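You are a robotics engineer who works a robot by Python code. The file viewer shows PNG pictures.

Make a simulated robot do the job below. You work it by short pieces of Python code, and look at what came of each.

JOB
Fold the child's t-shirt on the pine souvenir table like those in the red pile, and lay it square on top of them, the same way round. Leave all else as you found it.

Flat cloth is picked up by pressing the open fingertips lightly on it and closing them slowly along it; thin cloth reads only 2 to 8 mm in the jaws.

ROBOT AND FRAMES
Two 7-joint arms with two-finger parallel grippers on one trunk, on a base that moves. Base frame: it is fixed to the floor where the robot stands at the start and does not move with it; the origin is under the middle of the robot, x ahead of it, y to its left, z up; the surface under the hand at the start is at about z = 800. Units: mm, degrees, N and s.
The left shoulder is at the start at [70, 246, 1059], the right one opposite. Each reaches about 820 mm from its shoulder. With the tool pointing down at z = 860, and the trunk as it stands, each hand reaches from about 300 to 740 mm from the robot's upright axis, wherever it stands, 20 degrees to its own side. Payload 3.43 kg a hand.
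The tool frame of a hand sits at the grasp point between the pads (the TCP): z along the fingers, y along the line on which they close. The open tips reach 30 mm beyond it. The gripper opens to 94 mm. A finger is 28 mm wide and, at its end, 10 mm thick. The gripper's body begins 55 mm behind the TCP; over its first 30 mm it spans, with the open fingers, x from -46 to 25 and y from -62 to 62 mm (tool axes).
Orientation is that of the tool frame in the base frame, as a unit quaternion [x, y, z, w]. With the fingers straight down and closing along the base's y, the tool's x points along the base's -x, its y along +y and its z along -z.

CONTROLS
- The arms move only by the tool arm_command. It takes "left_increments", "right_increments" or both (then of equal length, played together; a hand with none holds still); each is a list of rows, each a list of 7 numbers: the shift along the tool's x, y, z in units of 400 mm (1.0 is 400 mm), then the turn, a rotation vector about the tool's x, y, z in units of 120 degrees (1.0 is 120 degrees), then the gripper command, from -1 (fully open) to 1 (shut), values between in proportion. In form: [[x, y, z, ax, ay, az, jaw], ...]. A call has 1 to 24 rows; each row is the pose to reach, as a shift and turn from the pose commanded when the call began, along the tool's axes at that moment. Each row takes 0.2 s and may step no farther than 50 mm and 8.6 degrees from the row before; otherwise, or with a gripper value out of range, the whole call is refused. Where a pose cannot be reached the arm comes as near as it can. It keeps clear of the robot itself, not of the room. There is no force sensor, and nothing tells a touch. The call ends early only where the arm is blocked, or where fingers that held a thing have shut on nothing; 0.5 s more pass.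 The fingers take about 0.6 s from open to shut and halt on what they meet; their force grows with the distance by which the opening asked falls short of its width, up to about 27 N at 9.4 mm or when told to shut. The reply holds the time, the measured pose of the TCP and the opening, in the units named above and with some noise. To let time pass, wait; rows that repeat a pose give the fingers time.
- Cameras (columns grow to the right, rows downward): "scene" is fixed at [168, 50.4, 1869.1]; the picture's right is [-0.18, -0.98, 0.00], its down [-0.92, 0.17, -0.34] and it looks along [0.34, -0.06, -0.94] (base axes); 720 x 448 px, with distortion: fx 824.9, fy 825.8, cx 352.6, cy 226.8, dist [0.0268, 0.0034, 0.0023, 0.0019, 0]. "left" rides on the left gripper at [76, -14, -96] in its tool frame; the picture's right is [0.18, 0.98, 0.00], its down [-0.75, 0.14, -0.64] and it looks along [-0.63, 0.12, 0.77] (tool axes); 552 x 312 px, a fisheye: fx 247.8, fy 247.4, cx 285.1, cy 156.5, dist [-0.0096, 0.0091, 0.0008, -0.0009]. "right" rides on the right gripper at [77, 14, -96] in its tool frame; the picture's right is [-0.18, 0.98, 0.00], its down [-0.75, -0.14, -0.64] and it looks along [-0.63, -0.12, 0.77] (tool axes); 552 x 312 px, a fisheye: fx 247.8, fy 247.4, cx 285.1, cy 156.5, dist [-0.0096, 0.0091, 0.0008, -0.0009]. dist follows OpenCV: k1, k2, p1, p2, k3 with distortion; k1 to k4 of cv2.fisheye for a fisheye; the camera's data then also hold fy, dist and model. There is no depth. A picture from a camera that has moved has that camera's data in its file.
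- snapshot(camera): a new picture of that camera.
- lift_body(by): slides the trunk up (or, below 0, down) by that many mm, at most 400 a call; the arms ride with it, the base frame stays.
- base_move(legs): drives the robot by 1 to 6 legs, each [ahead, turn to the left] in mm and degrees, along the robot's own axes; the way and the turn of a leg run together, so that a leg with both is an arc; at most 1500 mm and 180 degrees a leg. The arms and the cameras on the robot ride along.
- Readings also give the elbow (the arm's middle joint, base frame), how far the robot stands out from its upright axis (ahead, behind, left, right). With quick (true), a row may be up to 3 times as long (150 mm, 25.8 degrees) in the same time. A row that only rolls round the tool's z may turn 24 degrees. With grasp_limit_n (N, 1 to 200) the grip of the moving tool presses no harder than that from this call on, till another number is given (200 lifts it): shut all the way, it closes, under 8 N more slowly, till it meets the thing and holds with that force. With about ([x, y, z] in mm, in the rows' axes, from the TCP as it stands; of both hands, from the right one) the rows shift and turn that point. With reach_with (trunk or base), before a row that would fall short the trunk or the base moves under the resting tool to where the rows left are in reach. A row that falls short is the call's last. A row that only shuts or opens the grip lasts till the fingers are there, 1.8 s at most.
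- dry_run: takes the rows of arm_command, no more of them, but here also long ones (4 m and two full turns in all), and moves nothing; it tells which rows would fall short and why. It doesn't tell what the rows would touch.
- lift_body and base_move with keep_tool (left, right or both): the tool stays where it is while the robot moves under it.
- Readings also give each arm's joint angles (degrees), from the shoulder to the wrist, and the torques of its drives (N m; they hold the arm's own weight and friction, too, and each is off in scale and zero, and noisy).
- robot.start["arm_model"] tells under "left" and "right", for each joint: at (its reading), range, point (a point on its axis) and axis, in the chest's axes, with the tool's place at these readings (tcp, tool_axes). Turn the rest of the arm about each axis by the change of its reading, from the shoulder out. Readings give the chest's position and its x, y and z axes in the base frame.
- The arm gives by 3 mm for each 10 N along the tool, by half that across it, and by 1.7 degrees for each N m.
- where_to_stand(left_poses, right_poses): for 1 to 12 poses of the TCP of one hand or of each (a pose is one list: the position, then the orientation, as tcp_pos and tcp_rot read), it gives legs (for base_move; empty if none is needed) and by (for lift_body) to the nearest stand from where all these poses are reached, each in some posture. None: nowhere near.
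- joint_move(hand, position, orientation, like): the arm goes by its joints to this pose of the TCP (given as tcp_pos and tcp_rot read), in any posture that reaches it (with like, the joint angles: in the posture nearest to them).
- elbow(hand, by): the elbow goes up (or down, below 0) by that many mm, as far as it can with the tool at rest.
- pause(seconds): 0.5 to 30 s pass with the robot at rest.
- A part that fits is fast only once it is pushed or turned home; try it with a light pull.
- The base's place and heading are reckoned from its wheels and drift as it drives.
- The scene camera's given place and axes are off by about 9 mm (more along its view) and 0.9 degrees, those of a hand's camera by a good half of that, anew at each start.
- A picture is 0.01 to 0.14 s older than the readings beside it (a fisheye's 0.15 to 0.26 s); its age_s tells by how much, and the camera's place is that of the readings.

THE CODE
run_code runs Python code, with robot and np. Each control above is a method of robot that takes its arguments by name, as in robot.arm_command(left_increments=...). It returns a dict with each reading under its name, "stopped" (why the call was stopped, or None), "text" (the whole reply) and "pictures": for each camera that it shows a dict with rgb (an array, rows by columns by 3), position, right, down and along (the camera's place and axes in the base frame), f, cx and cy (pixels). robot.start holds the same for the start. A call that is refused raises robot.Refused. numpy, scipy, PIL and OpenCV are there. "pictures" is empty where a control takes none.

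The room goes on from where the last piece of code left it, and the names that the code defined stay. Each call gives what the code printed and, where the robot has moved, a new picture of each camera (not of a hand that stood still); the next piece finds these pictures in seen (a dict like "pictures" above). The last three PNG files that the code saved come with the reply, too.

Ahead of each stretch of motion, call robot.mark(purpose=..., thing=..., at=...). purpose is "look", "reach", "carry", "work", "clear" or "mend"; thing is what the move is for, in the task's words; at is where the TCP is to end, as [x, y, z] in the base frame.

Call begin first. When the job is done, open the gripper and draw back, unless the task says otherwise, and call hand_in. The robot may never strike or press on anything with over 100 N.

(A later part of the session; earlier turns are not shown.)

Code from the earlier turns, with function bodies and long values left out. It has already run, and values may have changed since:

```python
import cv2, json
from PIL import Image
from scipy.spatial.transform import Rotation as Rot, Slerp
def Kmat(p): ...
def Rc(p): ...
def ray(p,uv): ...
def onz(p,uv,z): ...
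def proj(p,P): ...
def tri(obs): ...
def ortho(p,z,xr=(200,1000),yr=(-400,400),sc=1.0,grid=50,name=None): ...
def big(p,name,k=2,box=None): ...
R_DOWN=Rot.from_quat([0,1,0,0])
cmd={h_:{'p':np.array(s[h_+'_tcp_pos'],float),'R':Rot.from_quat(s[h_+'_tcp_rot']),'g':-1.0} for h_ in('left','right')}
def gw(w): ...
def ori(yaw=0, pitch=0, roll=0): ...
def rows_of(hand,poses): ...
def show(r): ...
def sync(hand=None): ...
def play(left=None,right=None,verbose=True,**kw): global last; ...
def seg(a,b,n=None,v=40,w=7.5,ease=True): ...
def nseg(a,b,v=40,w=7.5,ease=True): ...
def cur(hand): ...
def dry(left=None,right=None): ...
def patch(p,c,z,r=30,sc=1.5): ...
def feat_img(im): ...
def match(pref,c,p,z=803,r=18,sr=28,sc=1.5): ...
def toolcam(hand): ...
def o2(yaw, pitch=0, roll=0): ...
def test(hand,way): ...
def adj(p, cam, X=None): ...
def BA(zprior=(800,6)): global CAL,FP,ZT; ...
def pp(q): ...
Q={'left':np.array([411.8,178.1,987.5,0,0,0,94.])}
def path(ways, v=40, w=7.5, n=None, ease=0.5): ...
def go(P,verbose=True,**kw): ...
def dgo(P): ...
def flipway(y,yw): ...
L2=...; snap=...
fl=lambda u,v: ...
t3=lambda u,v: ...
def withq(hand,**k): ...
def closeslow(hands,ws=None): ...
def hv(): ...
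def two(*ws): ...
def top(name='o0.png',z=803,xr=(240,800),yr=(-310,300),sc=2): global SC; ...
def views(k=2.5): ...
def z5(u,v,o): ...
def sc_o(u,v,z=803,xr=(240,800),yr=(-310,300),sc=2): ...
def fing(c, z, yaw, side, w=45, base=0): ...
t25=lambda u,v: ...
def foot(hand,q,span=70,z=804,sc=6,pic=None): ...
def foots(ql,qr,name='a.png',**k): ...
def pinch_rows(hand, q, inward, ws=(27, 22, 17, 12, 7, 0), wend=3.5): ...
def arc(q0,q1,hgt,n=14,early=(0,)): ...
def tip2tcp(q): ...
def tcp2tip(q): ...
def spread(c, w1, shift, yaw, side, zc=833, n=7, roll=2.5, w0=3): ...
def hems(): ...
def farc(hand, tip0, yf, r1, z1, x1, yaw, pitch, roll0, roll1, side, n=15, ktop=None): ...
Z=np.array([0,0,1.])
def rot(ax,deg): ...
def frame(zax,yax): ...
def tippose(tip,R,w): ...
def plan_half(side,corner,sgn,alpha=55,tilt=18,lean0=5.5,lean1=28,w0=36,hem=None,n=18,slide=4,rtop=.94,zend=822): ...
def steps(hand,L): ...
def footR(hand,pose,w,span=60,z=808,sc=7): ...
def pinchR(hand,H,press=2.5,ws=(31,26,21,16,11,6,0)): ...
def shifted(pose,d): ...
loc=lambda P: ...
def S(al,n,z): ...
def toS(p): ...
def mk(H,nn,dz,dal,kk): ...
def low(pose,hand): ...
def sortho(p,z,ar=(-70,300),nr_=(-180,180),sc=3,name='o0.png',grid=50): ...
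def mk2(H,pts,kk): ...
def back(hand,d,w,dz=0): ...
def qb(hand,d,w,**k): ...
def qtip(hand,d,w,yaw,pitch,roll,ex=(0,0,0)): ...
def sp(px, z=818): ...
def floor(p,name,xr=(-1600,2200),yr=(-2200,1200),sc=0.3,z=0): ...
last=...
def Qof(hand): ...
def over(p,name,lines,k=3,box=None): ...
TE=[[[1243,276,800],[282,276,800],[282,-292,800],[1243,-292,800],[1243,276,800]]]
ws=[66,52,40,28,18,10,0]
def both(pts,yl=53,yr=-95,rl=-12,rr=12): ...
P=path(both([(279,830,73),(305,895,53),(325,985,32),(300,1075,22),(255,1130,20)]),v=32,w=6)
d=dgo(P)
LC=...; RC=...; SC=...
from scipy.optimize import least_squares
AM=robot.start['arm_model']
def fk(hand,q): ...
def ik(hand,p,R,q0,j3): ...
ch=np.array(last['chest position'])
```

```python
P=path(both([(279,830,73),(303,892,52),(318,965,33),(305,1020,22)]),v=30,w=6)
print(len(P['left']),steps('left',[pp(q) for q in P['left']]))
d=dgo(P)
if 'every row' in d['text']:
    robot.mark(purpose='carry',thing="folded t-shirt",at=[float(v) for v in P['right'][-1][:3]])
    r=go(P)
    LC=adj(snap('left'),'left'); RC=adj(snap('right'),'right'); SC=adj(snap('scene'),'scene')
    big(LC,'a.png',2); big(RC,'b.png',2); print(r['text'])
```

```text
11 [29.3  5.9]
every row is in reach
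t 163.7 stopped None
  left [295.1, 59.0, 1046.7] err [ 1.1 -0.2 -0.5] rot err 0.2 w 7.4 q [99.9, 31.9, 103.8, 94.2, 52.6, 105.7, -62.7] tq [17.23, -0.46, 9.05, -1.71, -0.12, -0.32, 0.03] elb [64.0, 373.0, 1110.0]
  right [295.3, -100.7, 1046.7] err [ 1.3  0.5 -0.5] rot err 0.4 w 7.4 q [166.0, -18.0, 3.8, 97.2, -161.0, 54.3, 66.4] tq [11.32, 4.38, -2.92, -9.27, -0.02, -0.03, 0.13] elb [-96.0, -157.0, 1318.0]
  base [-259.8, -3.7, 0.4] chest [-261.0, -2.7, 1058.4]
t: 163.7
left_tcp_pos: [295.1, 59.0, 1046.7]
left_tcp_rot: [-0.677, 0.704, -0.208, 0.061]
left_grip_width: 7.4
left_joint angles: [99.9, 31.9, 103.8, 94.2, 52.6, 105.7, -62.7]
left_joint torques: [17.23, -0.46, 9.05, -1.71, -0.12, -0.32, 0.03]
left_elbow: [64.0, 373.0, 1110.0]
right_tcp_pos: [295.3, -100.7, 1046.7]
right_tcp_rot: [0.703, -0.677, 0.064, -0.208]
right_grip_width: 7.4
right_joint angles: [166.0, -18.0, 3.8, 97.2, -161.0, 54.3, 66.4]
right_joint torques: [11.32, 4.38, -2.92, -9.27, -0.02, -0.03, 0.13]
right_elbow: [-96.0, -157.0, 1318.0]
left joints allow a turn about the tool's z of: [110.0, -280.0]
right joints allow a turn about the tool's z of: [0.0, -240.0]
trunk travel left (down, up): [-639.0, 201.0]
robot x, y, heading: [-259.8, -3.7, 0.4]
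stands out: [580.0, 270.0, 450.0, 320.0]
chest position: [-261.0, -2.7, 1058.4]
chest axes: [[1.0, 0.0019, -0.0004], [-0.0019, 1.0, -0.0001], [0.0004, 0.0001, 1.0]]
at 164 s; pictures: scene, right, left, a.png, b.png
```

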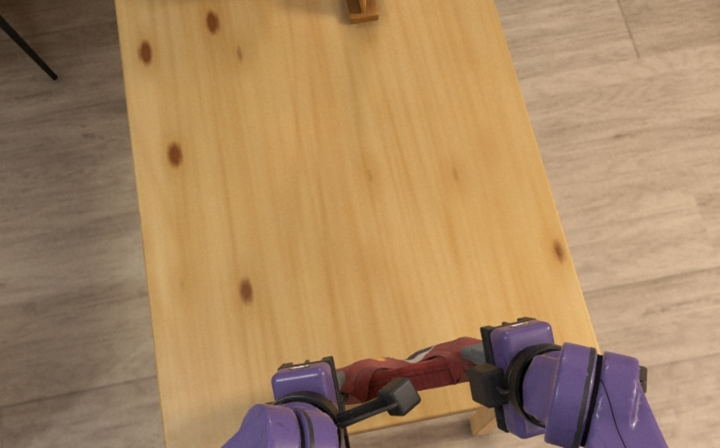

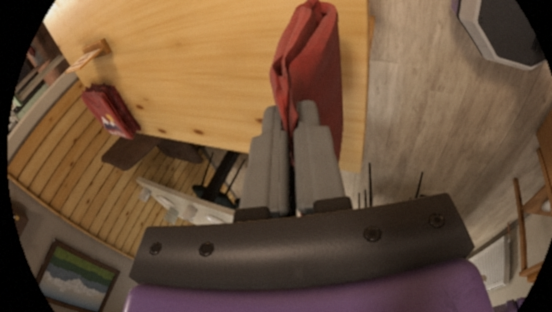

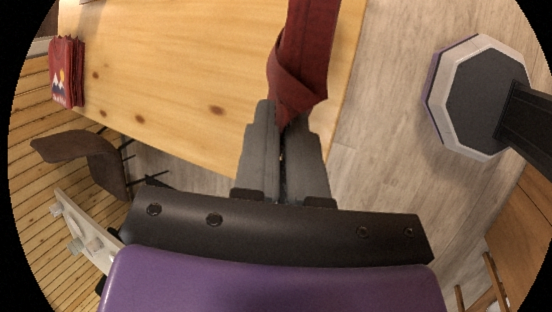

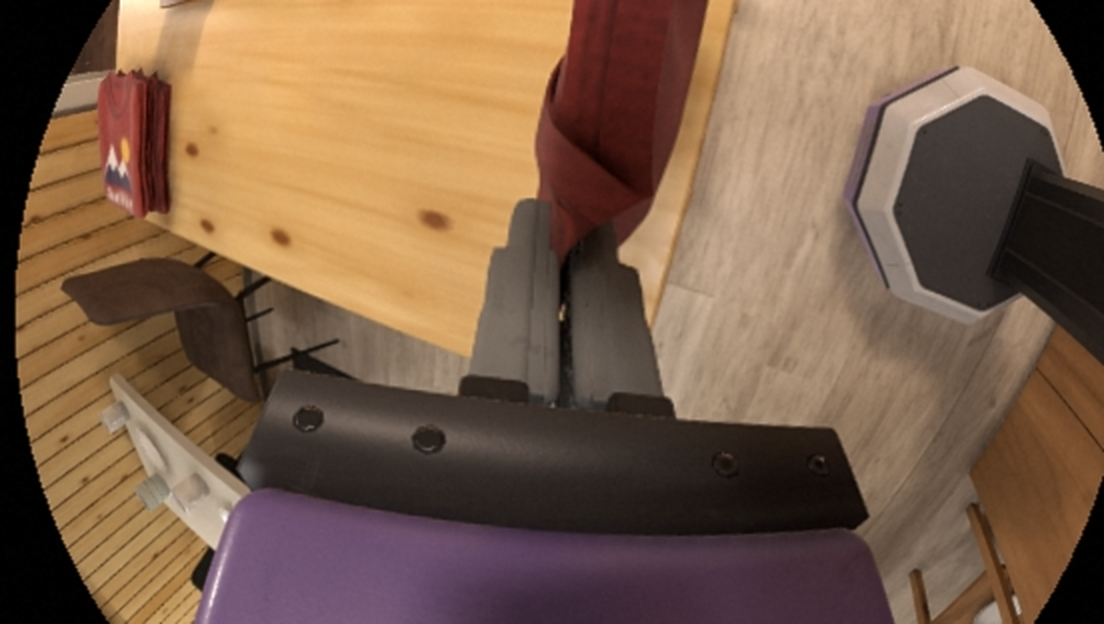

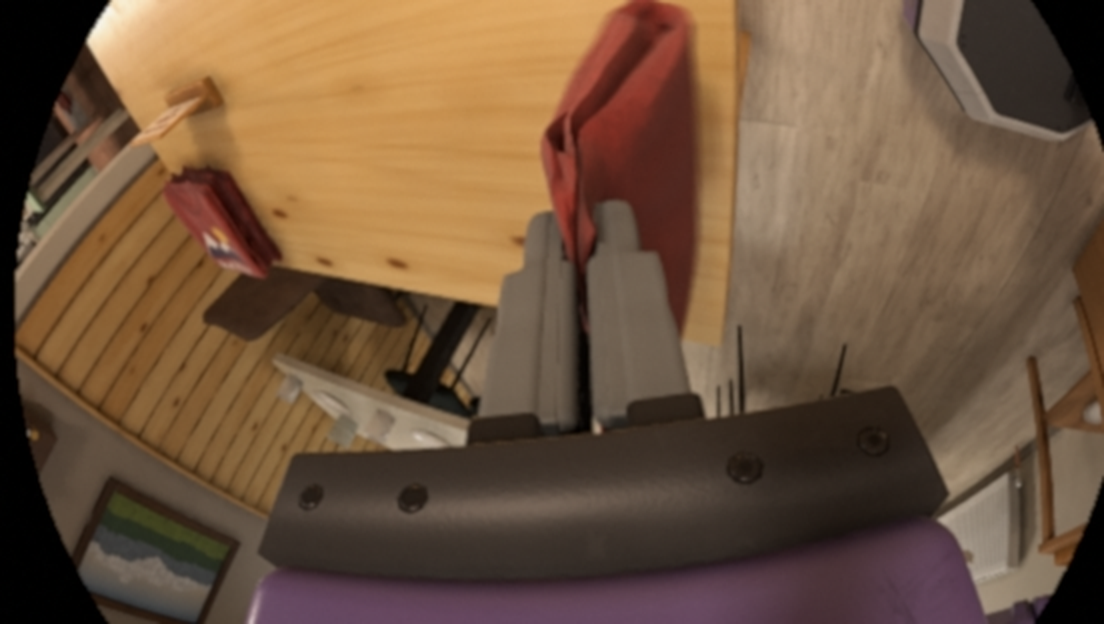

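```python
def ony(p,uv,y):
    d=ray(p,np.array(uv,float)); o=np.array(p['position'],float); return o+d*((y-o[1])/d[:,1])[:,None]
print(ony(RC,[[322,1],[308,4],[343,6]],-113).round())
def body(pts,dz=110,x0=-260.5,yc=-3):
    return {'left':[tip2tcp([x+x0,yc+74,z-dz,90,p,-12,0]) for x,z,p in pts],'right':[tip2tcp([x+x0,yc-74,z-dz,90,p,12,0]) for x,z,p in pts]}
lay=[(720,1125,40),(805,1075,52),(812,1040,53),(770,1018,52),(725,985,49),(685,945,46),(660,905,43),(649,870,40)]
P=path(body(lay),n=24); d=dgo(P)
```

```text
[[ 331. -113.  830.]
 [ 345. -113.  841.]
 [ 303. -113.  850.]]
every row is in reach
at 165 s; pictures: scene
```

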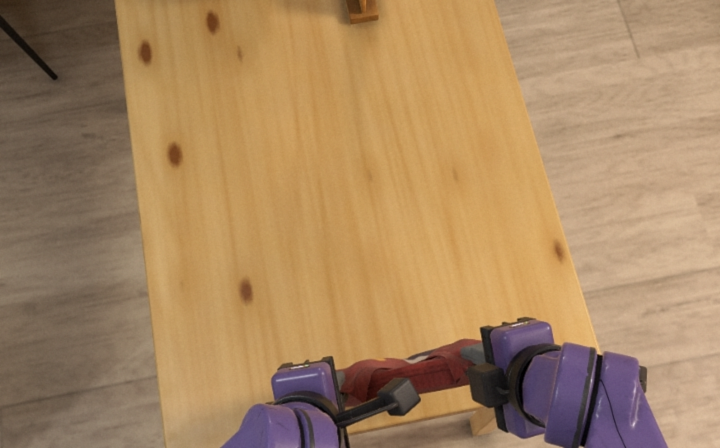

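```python
def drive(p,legs):
    x,y,h=p; T=[]
    for a,t in legs:
        for i in range(60):
            h+=t/120; x+=a/60*np.cos(np.radians(h)); y+=a/60*np.sin(np.radians(h)); h+=t/120; T.append((x,y,h))
    return np.array(T)
p0=last['robot x, y, heading']
def mklegs(v): return [[0,-70.4],[v[0],0],[672,70],[v[1],0],[270,86]]
s=least_squares(lambda v: drive(p0,mklegs(v))[-1,:2]-[1036,-612],[400,400]); legs=[[round(float(a),1),float(t)] for a,t in mklegs(s.x)]
T=drive(p0,legs); print(legs,T[-1])
for nm,o in dict(corner=(282,-292),leg=(320,-283),farleg=(1160,-283),cab=(1450,-1150)).items(): print(nm,np.hypot(*(T[:,:2]-o).T).min().round())
H=T[:,:2]+600*np.c_[np.cos(np.radians(T[:,2])),np.sin(np.radians(T[:,2]))]; print('hands to cabinet',np.hypot(*(H-(1450,-1150)).T).min().round(),'min x',T[:,0].min())
robot.mark(purpose='carry',thing="folded t-shirt: to the red pile",at=[1150.,-60.,1165.])
r=robot.lift_body(by=120); print(r['stopped'],r['chest position'])
r=robot.base_move(legs=legs); last=r; print(r['text'])
```

```text
[[0.0, -70.4], [440.3, 0.0], [672.0, 70.0], [448.9, 0.0], [270.0, 86.0]] [1036.01703607 -612.02929272   86.        ]
corner 410.0
leg 447.0
farleg 352.0
cab 630.0
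hands to cabinet 371.0 min x -259.8
None [-261.2, -2.7, 1178.3]
t: 182.8
left_tcp_pos: [1000.7, -78.8, 1166.6]
left_tcp_rot: [0.975, -0.053, 0.109, -0.187]
left_grip_width: 7.0
left_joint angles: [100.1, 31.9, 103.5, 94.2, 52.7, 105.8, -62.6]
left_joint torques: [16.94, -0.13, 8.43, -1.49, -0.18, -0.42, 0.09]
left_elbow: [672.0, -287.0, 1231.0]
right_tcp_pos: [1160.9, -89.9, 1166.6]
right_tcp_rot: [0.976, -0.014, -0.097, -0.193]
right_grip_width: 7.0
right_joint angles: [165.9, -17.9, 3.6, 97.0, -160.8, 54.8, 65.6]
right_joint torques: [11.96, 3.92, -2.71, -9.18, -0.01, -0.11, 0.04]
right_elbow: [1190.0, -484.0, 1438.0]
trunk travel left (down, up): [-758.0, 82.0]
robot x, y, heading: [1022.4, -636.8, 86.2]
stands out: [580.0, 270.0, 450.0, 310.0]
chest position: [1022.8, -637.6, 1178.2]
chest axes: [[0.0698, 0.9976, -0.0005], [-0.9976, 0.0698, -0.0005], [-0.0004, 0.0006, 1.0]]
cut short: leg 3, 5
at 183 s; pictures: scene, right, left
```

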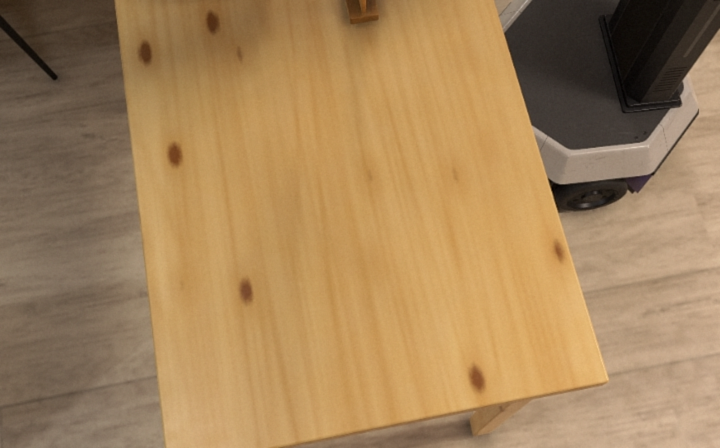

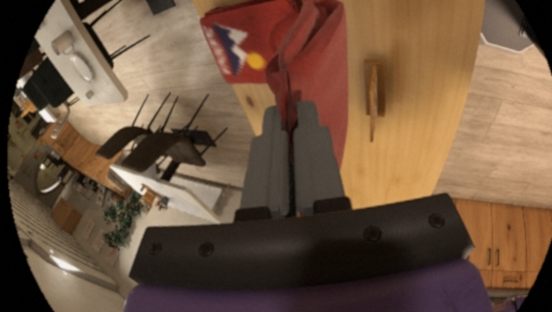

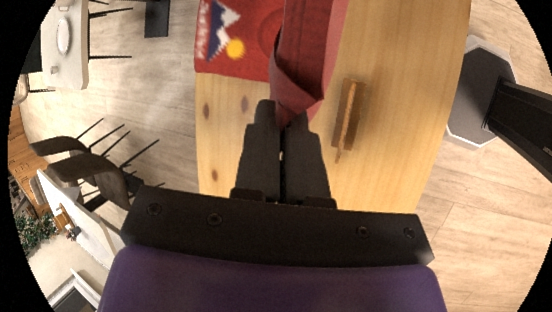

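```python
print(r['stopped'])
sync()
LC=adj(snap('left',6),'left'); RC=adj(snap('right',6),'right'); SC=adj(snap('scene'),'scene')
over(LC,'a.png',TE,3.2,None) if False else None
over(LC,'a.png',TE,4,(160,0,520,230)); over(RC,'b.png',TE,4,(160,0,520,230))
a=ortho(LC,856,(850,1300),(-150,330),2); b=ortho(RC,856,(850,1300),(-150,330),2); Image.fromarray(np.hstack([a,b])).save('o0.png')
```

```text
None
at 186 s; pictures: a.png, b.png, o0.png
```

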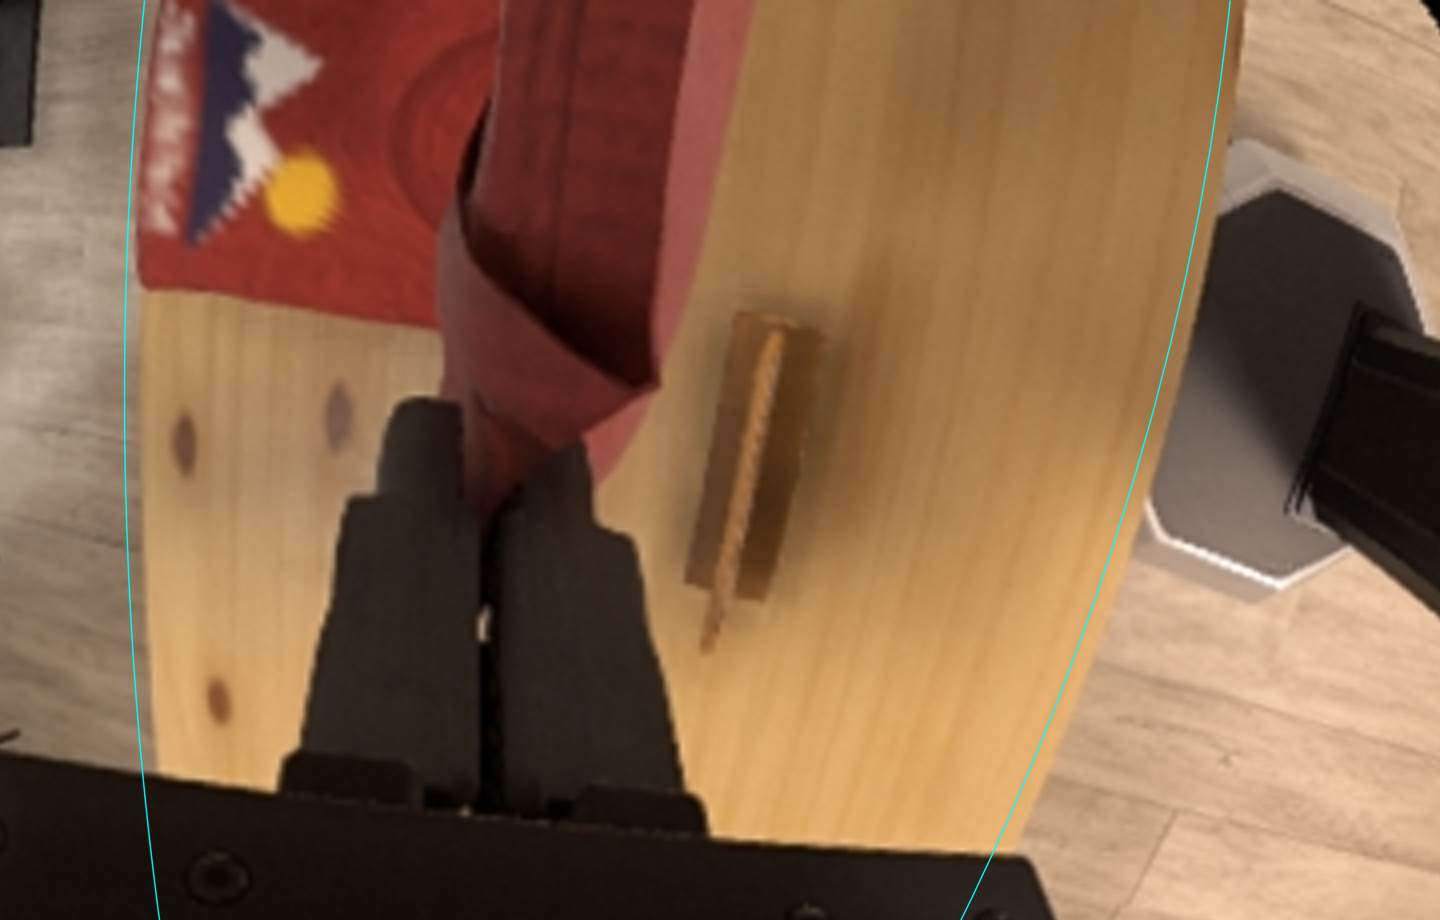

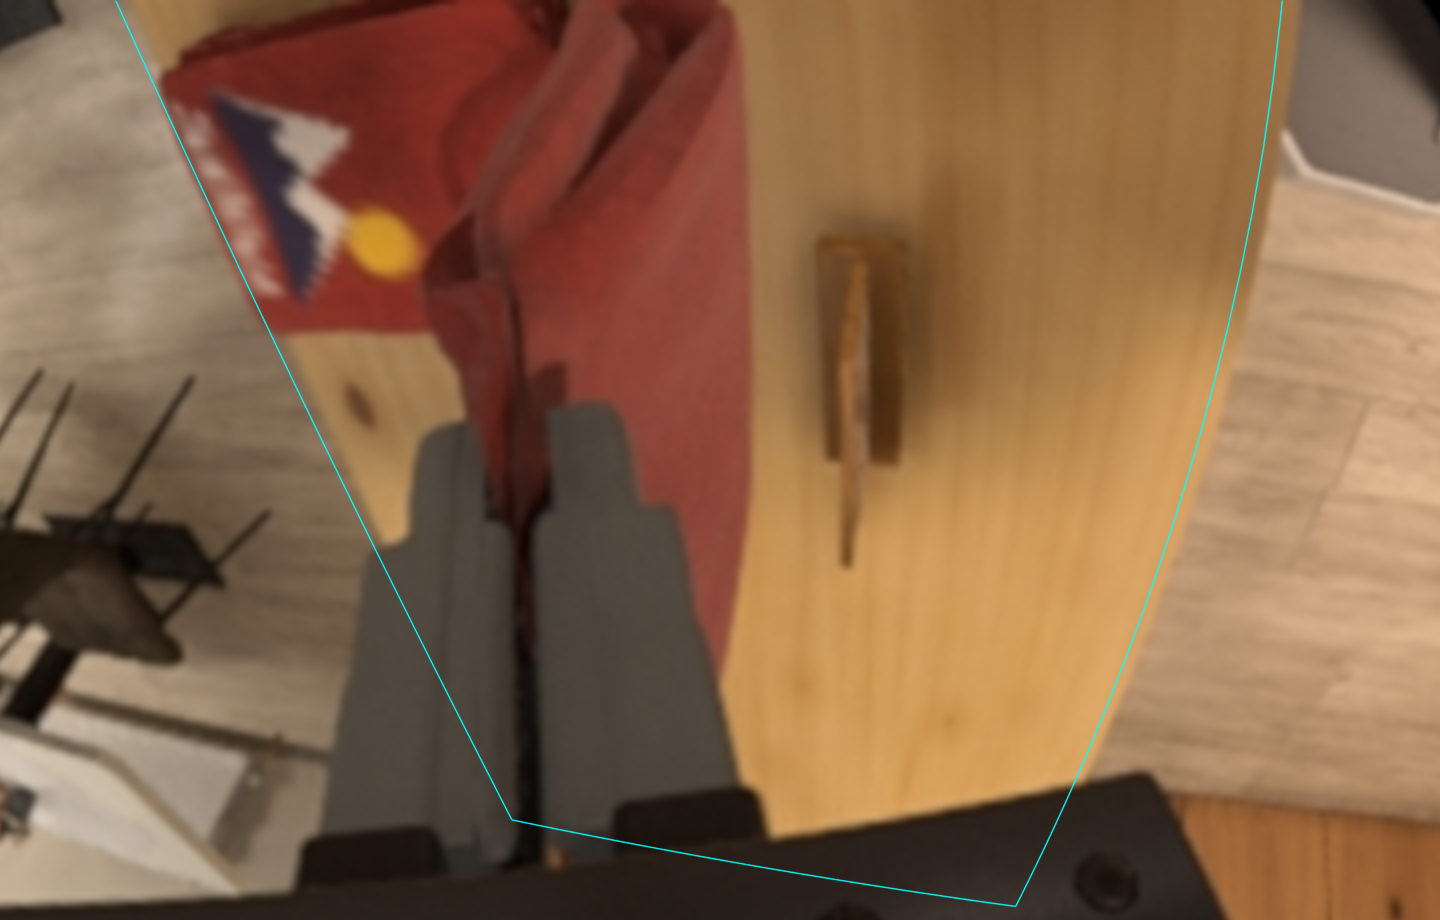

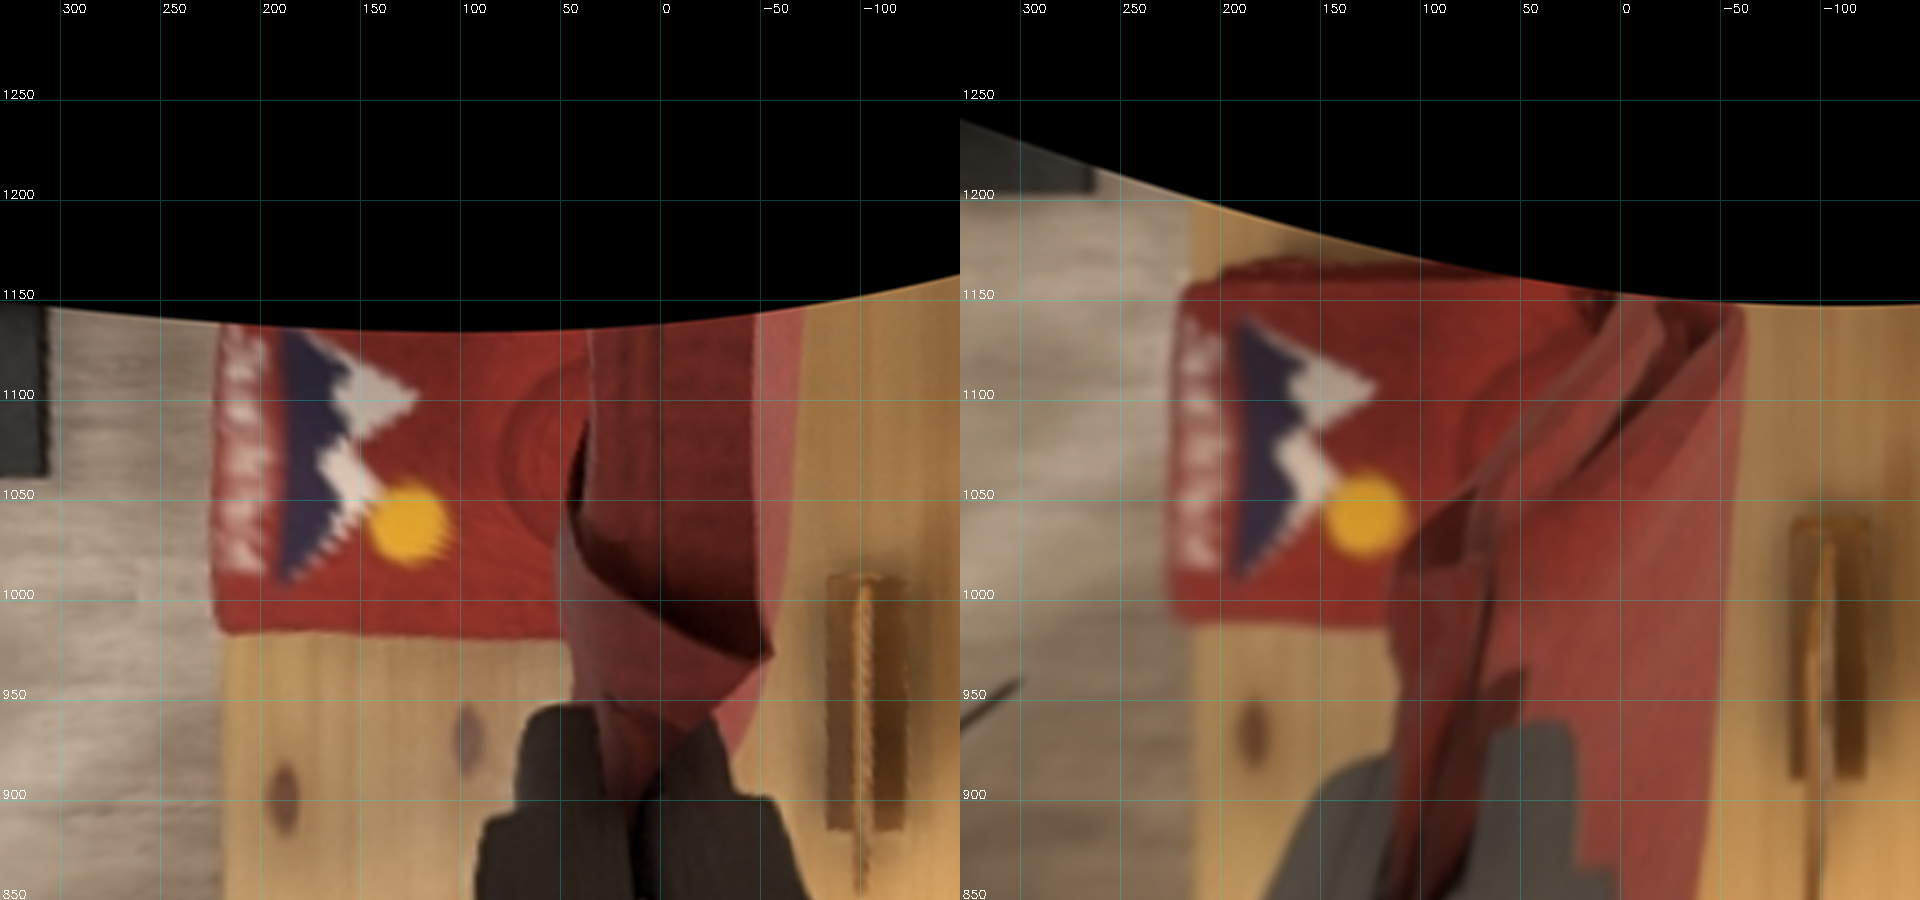

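```python
def o2uv(p,px,z=856,xr=(850,1300),yr=(-150,330),sc=2): return proj(p,[xr[1]-px[1]/sc,yr[1]-px[0]/sc,z])[0]
for nm,l_,r_ in[('sun',(408,523),(407,516)),('mtnL',(282,583),(277,577)),('peak',(420,397),(418,388)),('knot',(285,802),(294,734)),('foldL corner',(220,633),(212,624)),('sign base a',(827,577),(832,520)),('sign base b',(827,830),(830,778)),('sign base c',(906,830),(906,778))]:
    X,e=tri([(LC,o2uv(LC,l_)),(RC,o2uv(RC,r_))]); print(nm,X.round(1),e)
X,e=tri([(LC,[160+707/4,652/4]),(RC,[160+846/4,566/4])]); print('sign top near',X.round(1),e)
X,e=tri([(LC,[160+776/4,335/4]),(RC,[160+848/4,370/4])]); print('sign top far?',X.round(1),e)
print(LC['position'],RC['position'])
a=ortho(LC,800,(600,1300),(-350,330),1.3); b=ortho(RC,800,(600,1300),(-350,330),1.3); Image.fromarray(np.hstack([a,b])).save('o1.png')
ortho(adj(L2,'left'),853,(900,1300),(-100,330),2.5,name='o2.png')
ortho(SC,800,(600,1000),(-350,330),1.3,name='o3.png')
```

```text
sun [1038.3  130.4  849.4] [0.6, 0.6]
mtnL [1008.1  194.6  850.4] [1.3, 1.3]
peak [1102.7  125.7  847.5] [0.9, 0.9]
knot [872.7 240.8 784.3] [2.0, 2.0]
foldL corner [982.4 229.3 847.5] [2.1, 2.1]
sign base a [1005.2  -78.4  794.6] [0.7, 0.7]
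sign base b [864.6 -78.9 804.7] [0.9, 0.9]
sign base c [ 864.9 -122.6  805.3] [1.5, 1.5]
sign top near [ 871.1 -101.7  893.3] [1.3, 1.3]
sign top far? [1012.  -104.2  914.5] [0.3, 0.3]
[1055.52996926 -114.4106829  1281.17079919] [1255.03236251 -137.1955343  1236.40879129]
at 186 s; pictures: o1.png, o2.png, o3.png
```

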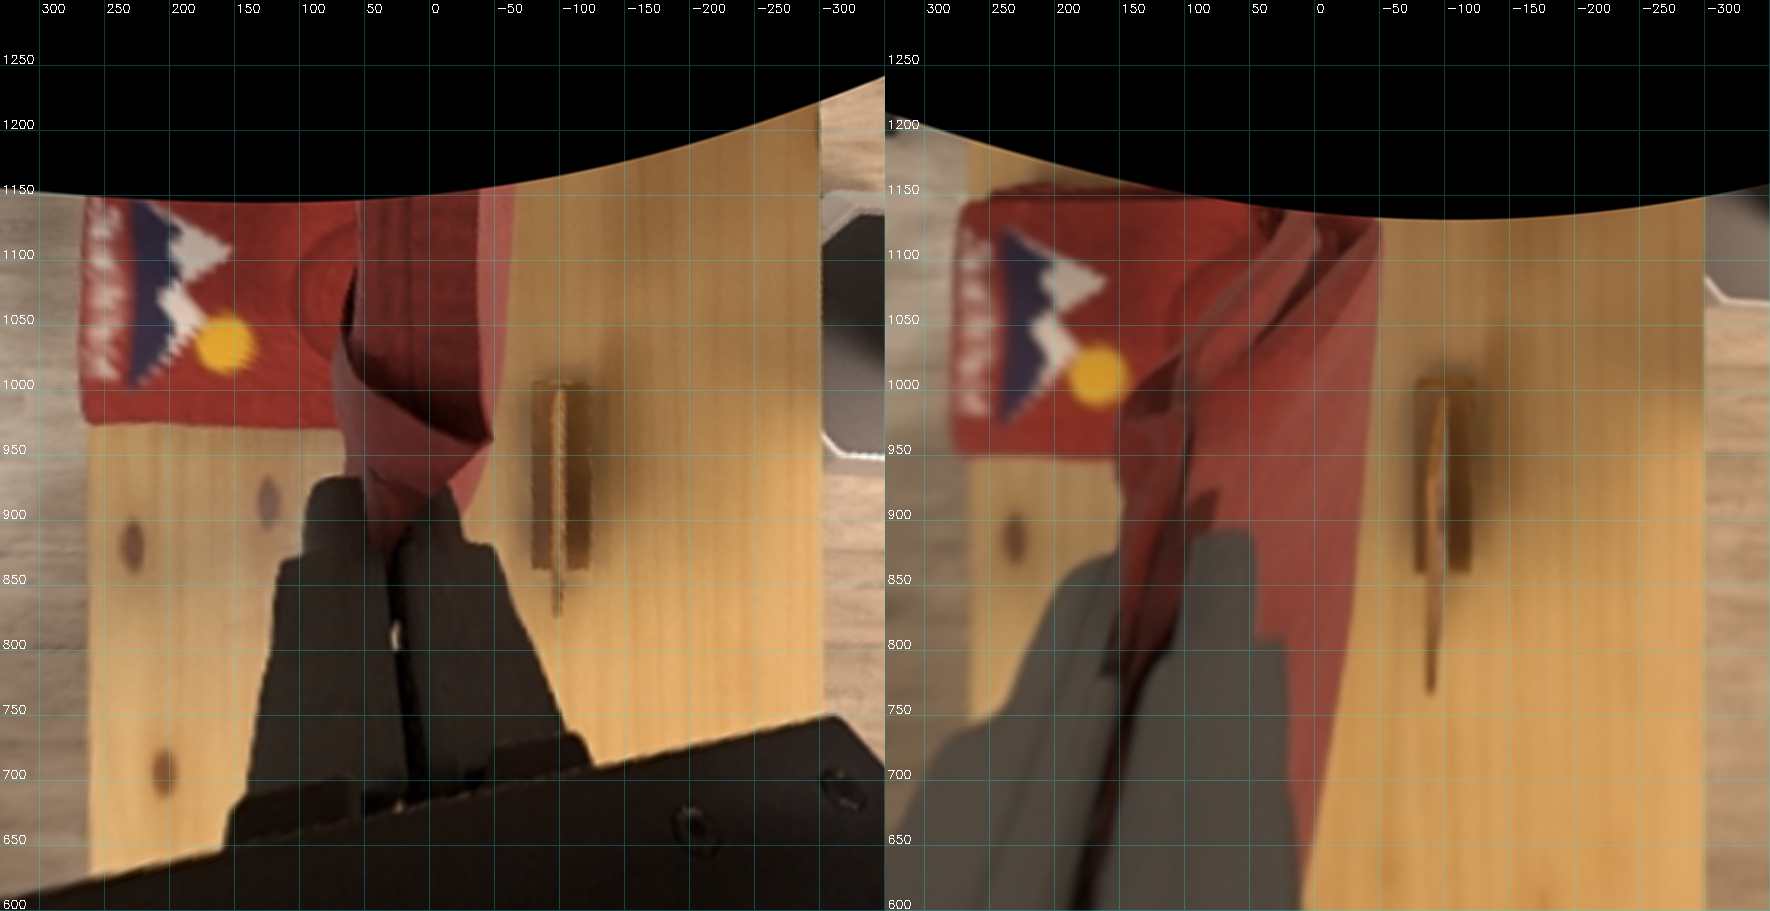

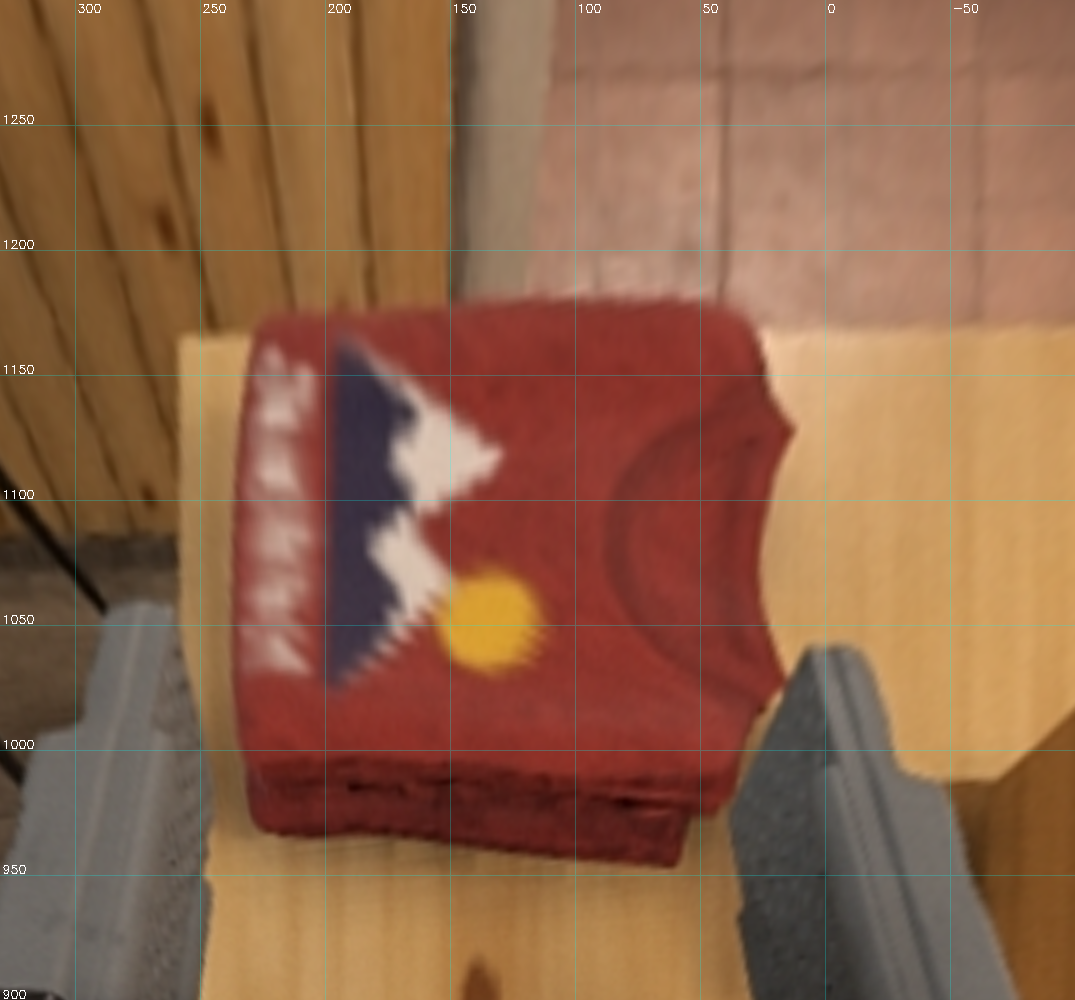

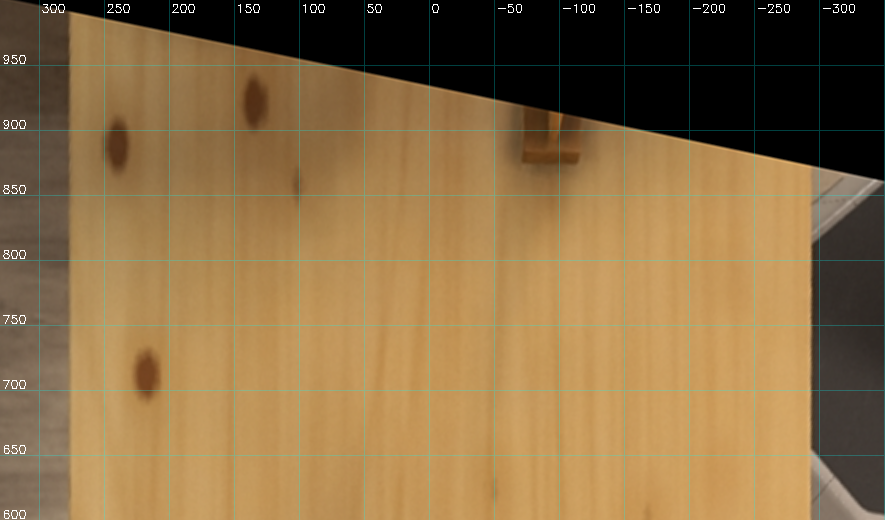

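```python
HD=88.2; E2=np.array([np.cos(np.radians(HD)),np.sin(np.radians(HD)),0]); N2=np.cross(Z,E2); F2=np.array([1075.,225,0]); RZ=Rot.from_euler('z',HD,degrees=True)
# param poses from here on are in the pile's frame: [along (0 at the fold edge), left, z, yaw, pitch, roll, opening] of the fingertips
def W2(v): return F2+E2*v[0]+N2*v[1]+Z*v[2]
def toP(p): p=np.array(p,float); return np.array([(p-F2)@E2,(p-F2)@N2,p[2]])
def pp(q):
    R=RZ*o2(q[3],q[4],q[5]); return (W2(q[:3])-30*R.apply(Z),R,gw(q[6]))
def Qof(hand):
    c=cmd[hand]; e=(RZ.inv()*c['R']*R_DOWN.inv()).as_euler('zxy',degrees=True); return np.array([*toP(c['p']+30*c['R'].apply(Z)),e[0],-e[2],e[1],(1-c['g'])*47])
for h in('left','right'): Q[h]=Qof(h)
print(Q)
def two(pts,w=0,off=0): return {'left':[[a,74+off,z,90,p,-12,w] for a,z,p in pts],'right':[[a,-74+off,z,90,p,12,w] for a,z,p in pts]}
P=path(two([(-150,1125,42),(-45,1088,55),(-24,1054,58)]),v=26,w=6)
print(len(P['left']),steps('left',[pp(q) for q in P['left']]))
rest=[(-26,1030,58),(-62,1005,56),(-105,972,52),(-143,932,48),(-165,896,45),(-173,871,44)]
Pall=path(two([(-150,1125,42),(-45,1088,55),(-24,1054,58)]+rest),n=24); d=dgo(Pall); d2=dgo(P)
```

```text
{'left': array([-295.18035817,   58.08764288, 1139.4102019 ,   88.03165864,
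         21.66983096,  -12.77385698,    0.        ]), 'right': array([-300.83542933,  -89.87246866, 1139.40107661,   87.91262576,
         22.4007474 ,   11.29612151,    0.        ])}
13 [25.7  3.4]
every row is in reach
every row is in reach
at 186 s; pictures: scene
```

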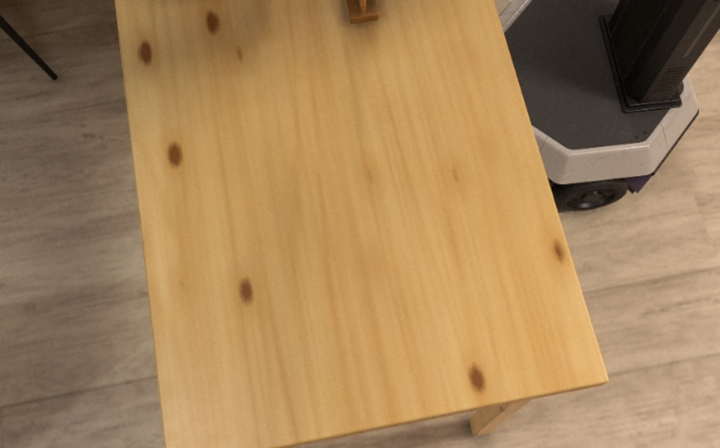

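```python
robot.mark(purpose='carry',thing="folded t-shirt: onto the red pile",at=[float(v) for v in pp([-173,-74,871,90,44,12,0])[0]])
r=go(P)
LC=adj(snap('left',6),'left'); RC=adj(snap('right',6),'right')
PT=[[W2([0,90,856]),W2([0,-90,856]),W2([-197,-95,856]),W2([-197,95,856]),W2([0,90,856])]]
def rot90(name,k):
    Image.open(name).rotate(k,expand=True).save(name)
over(LC,'a.png',PT,3,(150,0,552,260)); over(RC,'b.png',PT,3,(150,0,552,260)); rot90('a.png',-90); rot90('b.png',-90)
```

```text
t 189.3 stopped None
  left [994.0, 178.1, 1070.0] err [ 0.7 -0.6  0.4] rot err 0.4 w 7.0 q [82.4, 11.7, 105.5, 46.2, 35.0, 48.2, -62.8] tq [21.41, -0.94, 6.05, 1.74, -0.4, -0.86, 0.09] elb [772.0, -262.0, 1150.0]
  right [1154.2, 173.1, 1069.3] err [ 0.5 -0.5 -0.3] rot err 0.2 w 7.0 q [111.1, -14.2, -2.9, 40.5, -148.6, 15.3, 63.7] tq [21.13, 1.6, -0.58, -9.71, 0.06, -0.68, 0.02] elb [1224.0, -308.0, 1254.0]
  base [1022.4, -636.8, 86.2] chest [1023.4, -638.1, 1180.0]
at 190 s; pictures: scene, right, left, a.png, b.png
```

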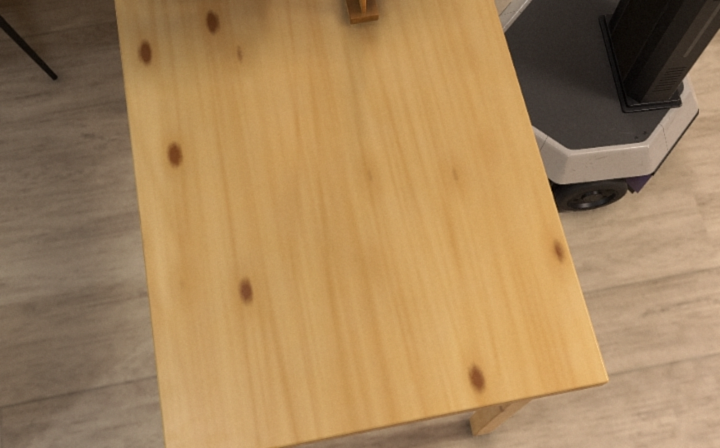

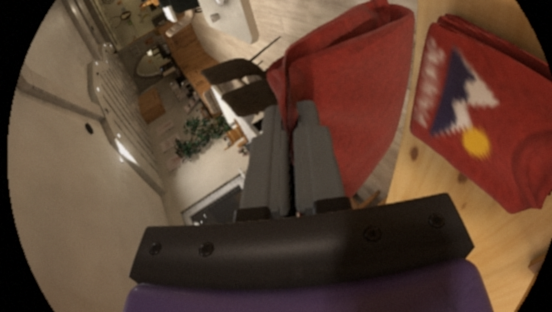

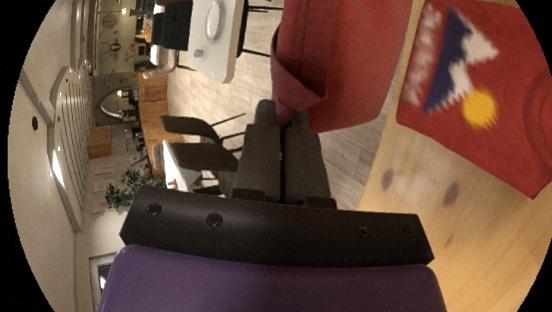

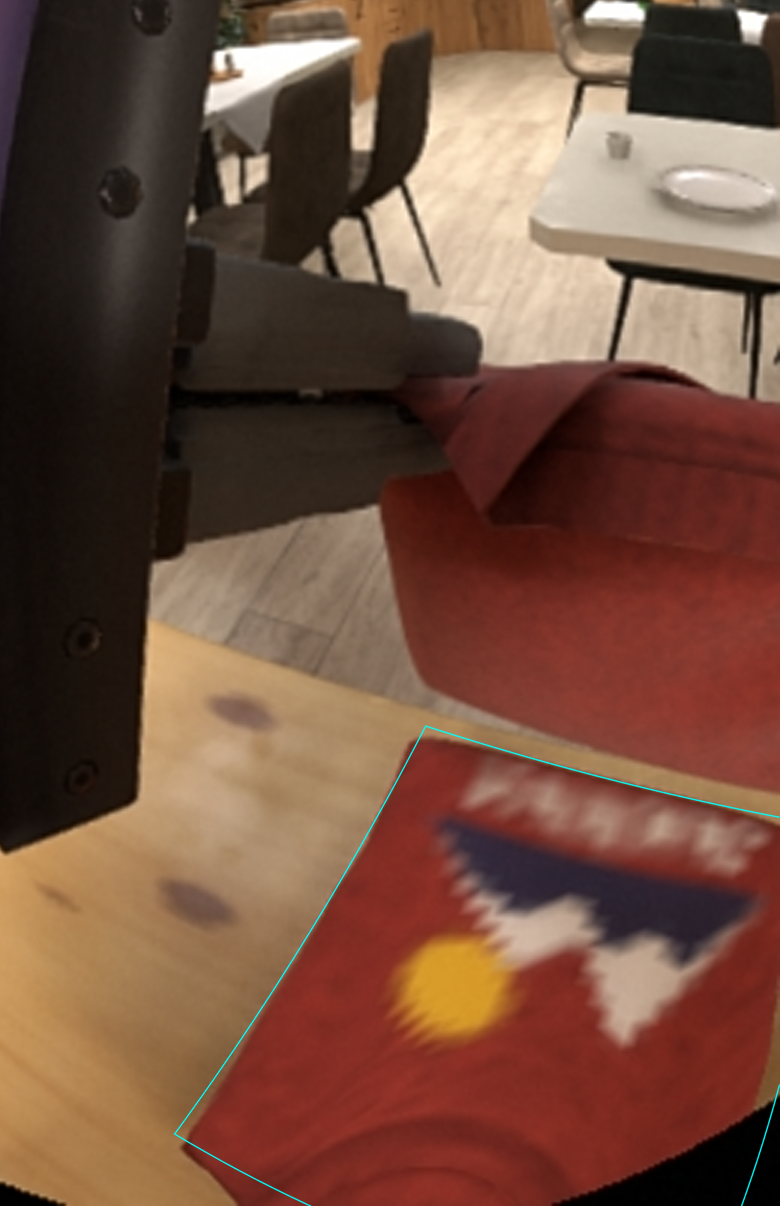

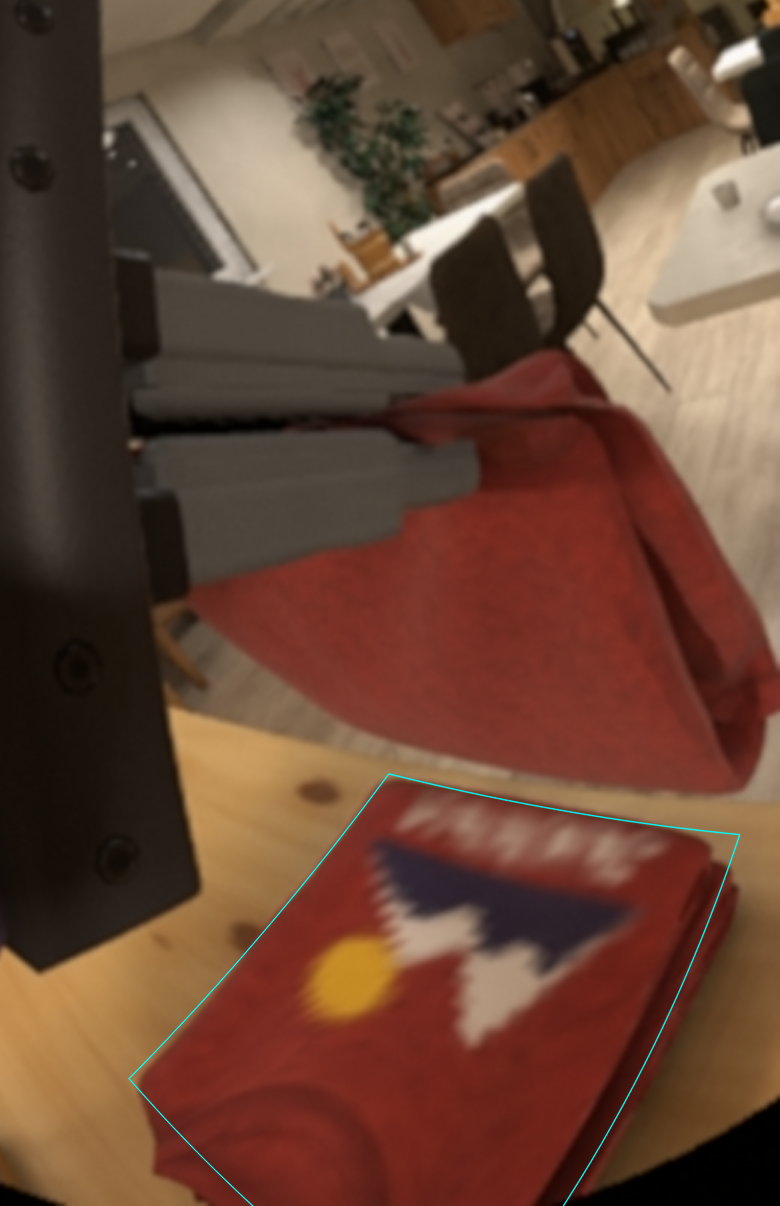

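```python
def portho(p,z,ar=(-280,60),nr_=(-170,170),sc=2.5,name=None,grid=50):
    a=np.arange(ar[1],ar[0],-1/sc); n=np.arange(nr_[1],nr_[0],-1/sc)
    A,Nn=np.meshgrid(a,n,indexing='ij')
    P=F2[None]+A.reshape(-1,1)*E2+Nn.reshape(-1,1)*N2+Z*z
    uv=proj(p,P).reshape(A.shape+(2,)).astype(np.float32)
    im=cv2.remap(p['rgb'],uv[...,0],uv[...,1],cv2.INTER_CUBIC).copy(); ov=im.copy()
    for x in range(int(np.ceil(ar[0]/grid))*grid,ar[1],grid):
        r=int(round((ar[1]-x)*sc)); cv2.line(ov,(0,r),(im.shape[1],r),(0,255,255),1)
        for I in(im,ov): cv2.putText(I,str(x),(2,r-2),0,0.5,(255,255,255),1)
    for y in range(int(np.ceil(nr_[0]/grid))*grid,nr_[1],grid):
        c=int(round((nr_[1]-y)*sc)); cv2.line(ov,(c,0),(c,im.shape[0]),(0,255,255),1)
        for I in(im,ov): cv2.putText(I,str(y),(c+2,14),0,0.5,(255,255,255),1)
    im=cv2.addWeighted(im,0.75,ov,0.25,0)
    if name: Image.fromarray(im).save(name)
    return im
LP,RP=LC,RC
Image.fromarray(np.hstack([portho(LC,856),portho(RC,856)])).save('o0.png')
def unrot(px,k=3,box=(150,0,552,260)): # pixel in the -90 rotated crop -> uv
    Hh=(box[3]-box[1])*k; return np.array([box[0]+(px[1]+.5)/k-.5,box[1]+(Hh-1-px[0]+.5)/k-.5])
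def onlat(p,uv,lat):
    d=ray(p,np.array(uv,float))[0]; o=np.array(p['position'],float); t=(lat-(o-F2)@N2)/(d@N2); return toP(o+d*t).round(1)
for nm,l_,r_ in[('sun',(455,988),(351,979)),('mtnL',(436,818),(372,840)),('mtnR',(762,900),(641,908)),('peak',(626,1047),(472,1050)),('shoulderL',(181,1148),(136,1087))]:
    X,e=tri([(LC,unrot(l_)),(RC,unrot(r_))]); print(nm,toP(X).round(1),e)
for lat in(85,94,100): print('L bottom',onlat(LC,unrot((424,685)),lat),'R bottom',onlat(RC,unrot((742,790)),-lat))
print(toP(LC['position']),toP(RC['position']))
```

```text
sun [-100.    34.4  853.5] [0.7, 0.7]
mtnL [-38.9  68.4 859.1] [0.8, 0.8]
mtnR [-36.8 -66.5 859.2] [1.2, 1.2]
peak [-103.5  -32.4  853.7] [0.2, 0.2]
shoulderL [-199.6   90.8  853. ] [1.5, 1.5]
L bottom [ -9.7  85.  907.8] R bottom [ 18.6 -85.  855.7]
L bottom [  9.5  94.  873.5] R bottom [  4.9 -94.  879.7]
L bottom [ 22.2 100.  850.6] R bottom [  -4.3 -100.   895.7]
[-141.93281533   23.00703186 1144.04535418] [-122.54958967 -177.43752306 1102.14464237]
at 190 s; pictures: o0.png
```

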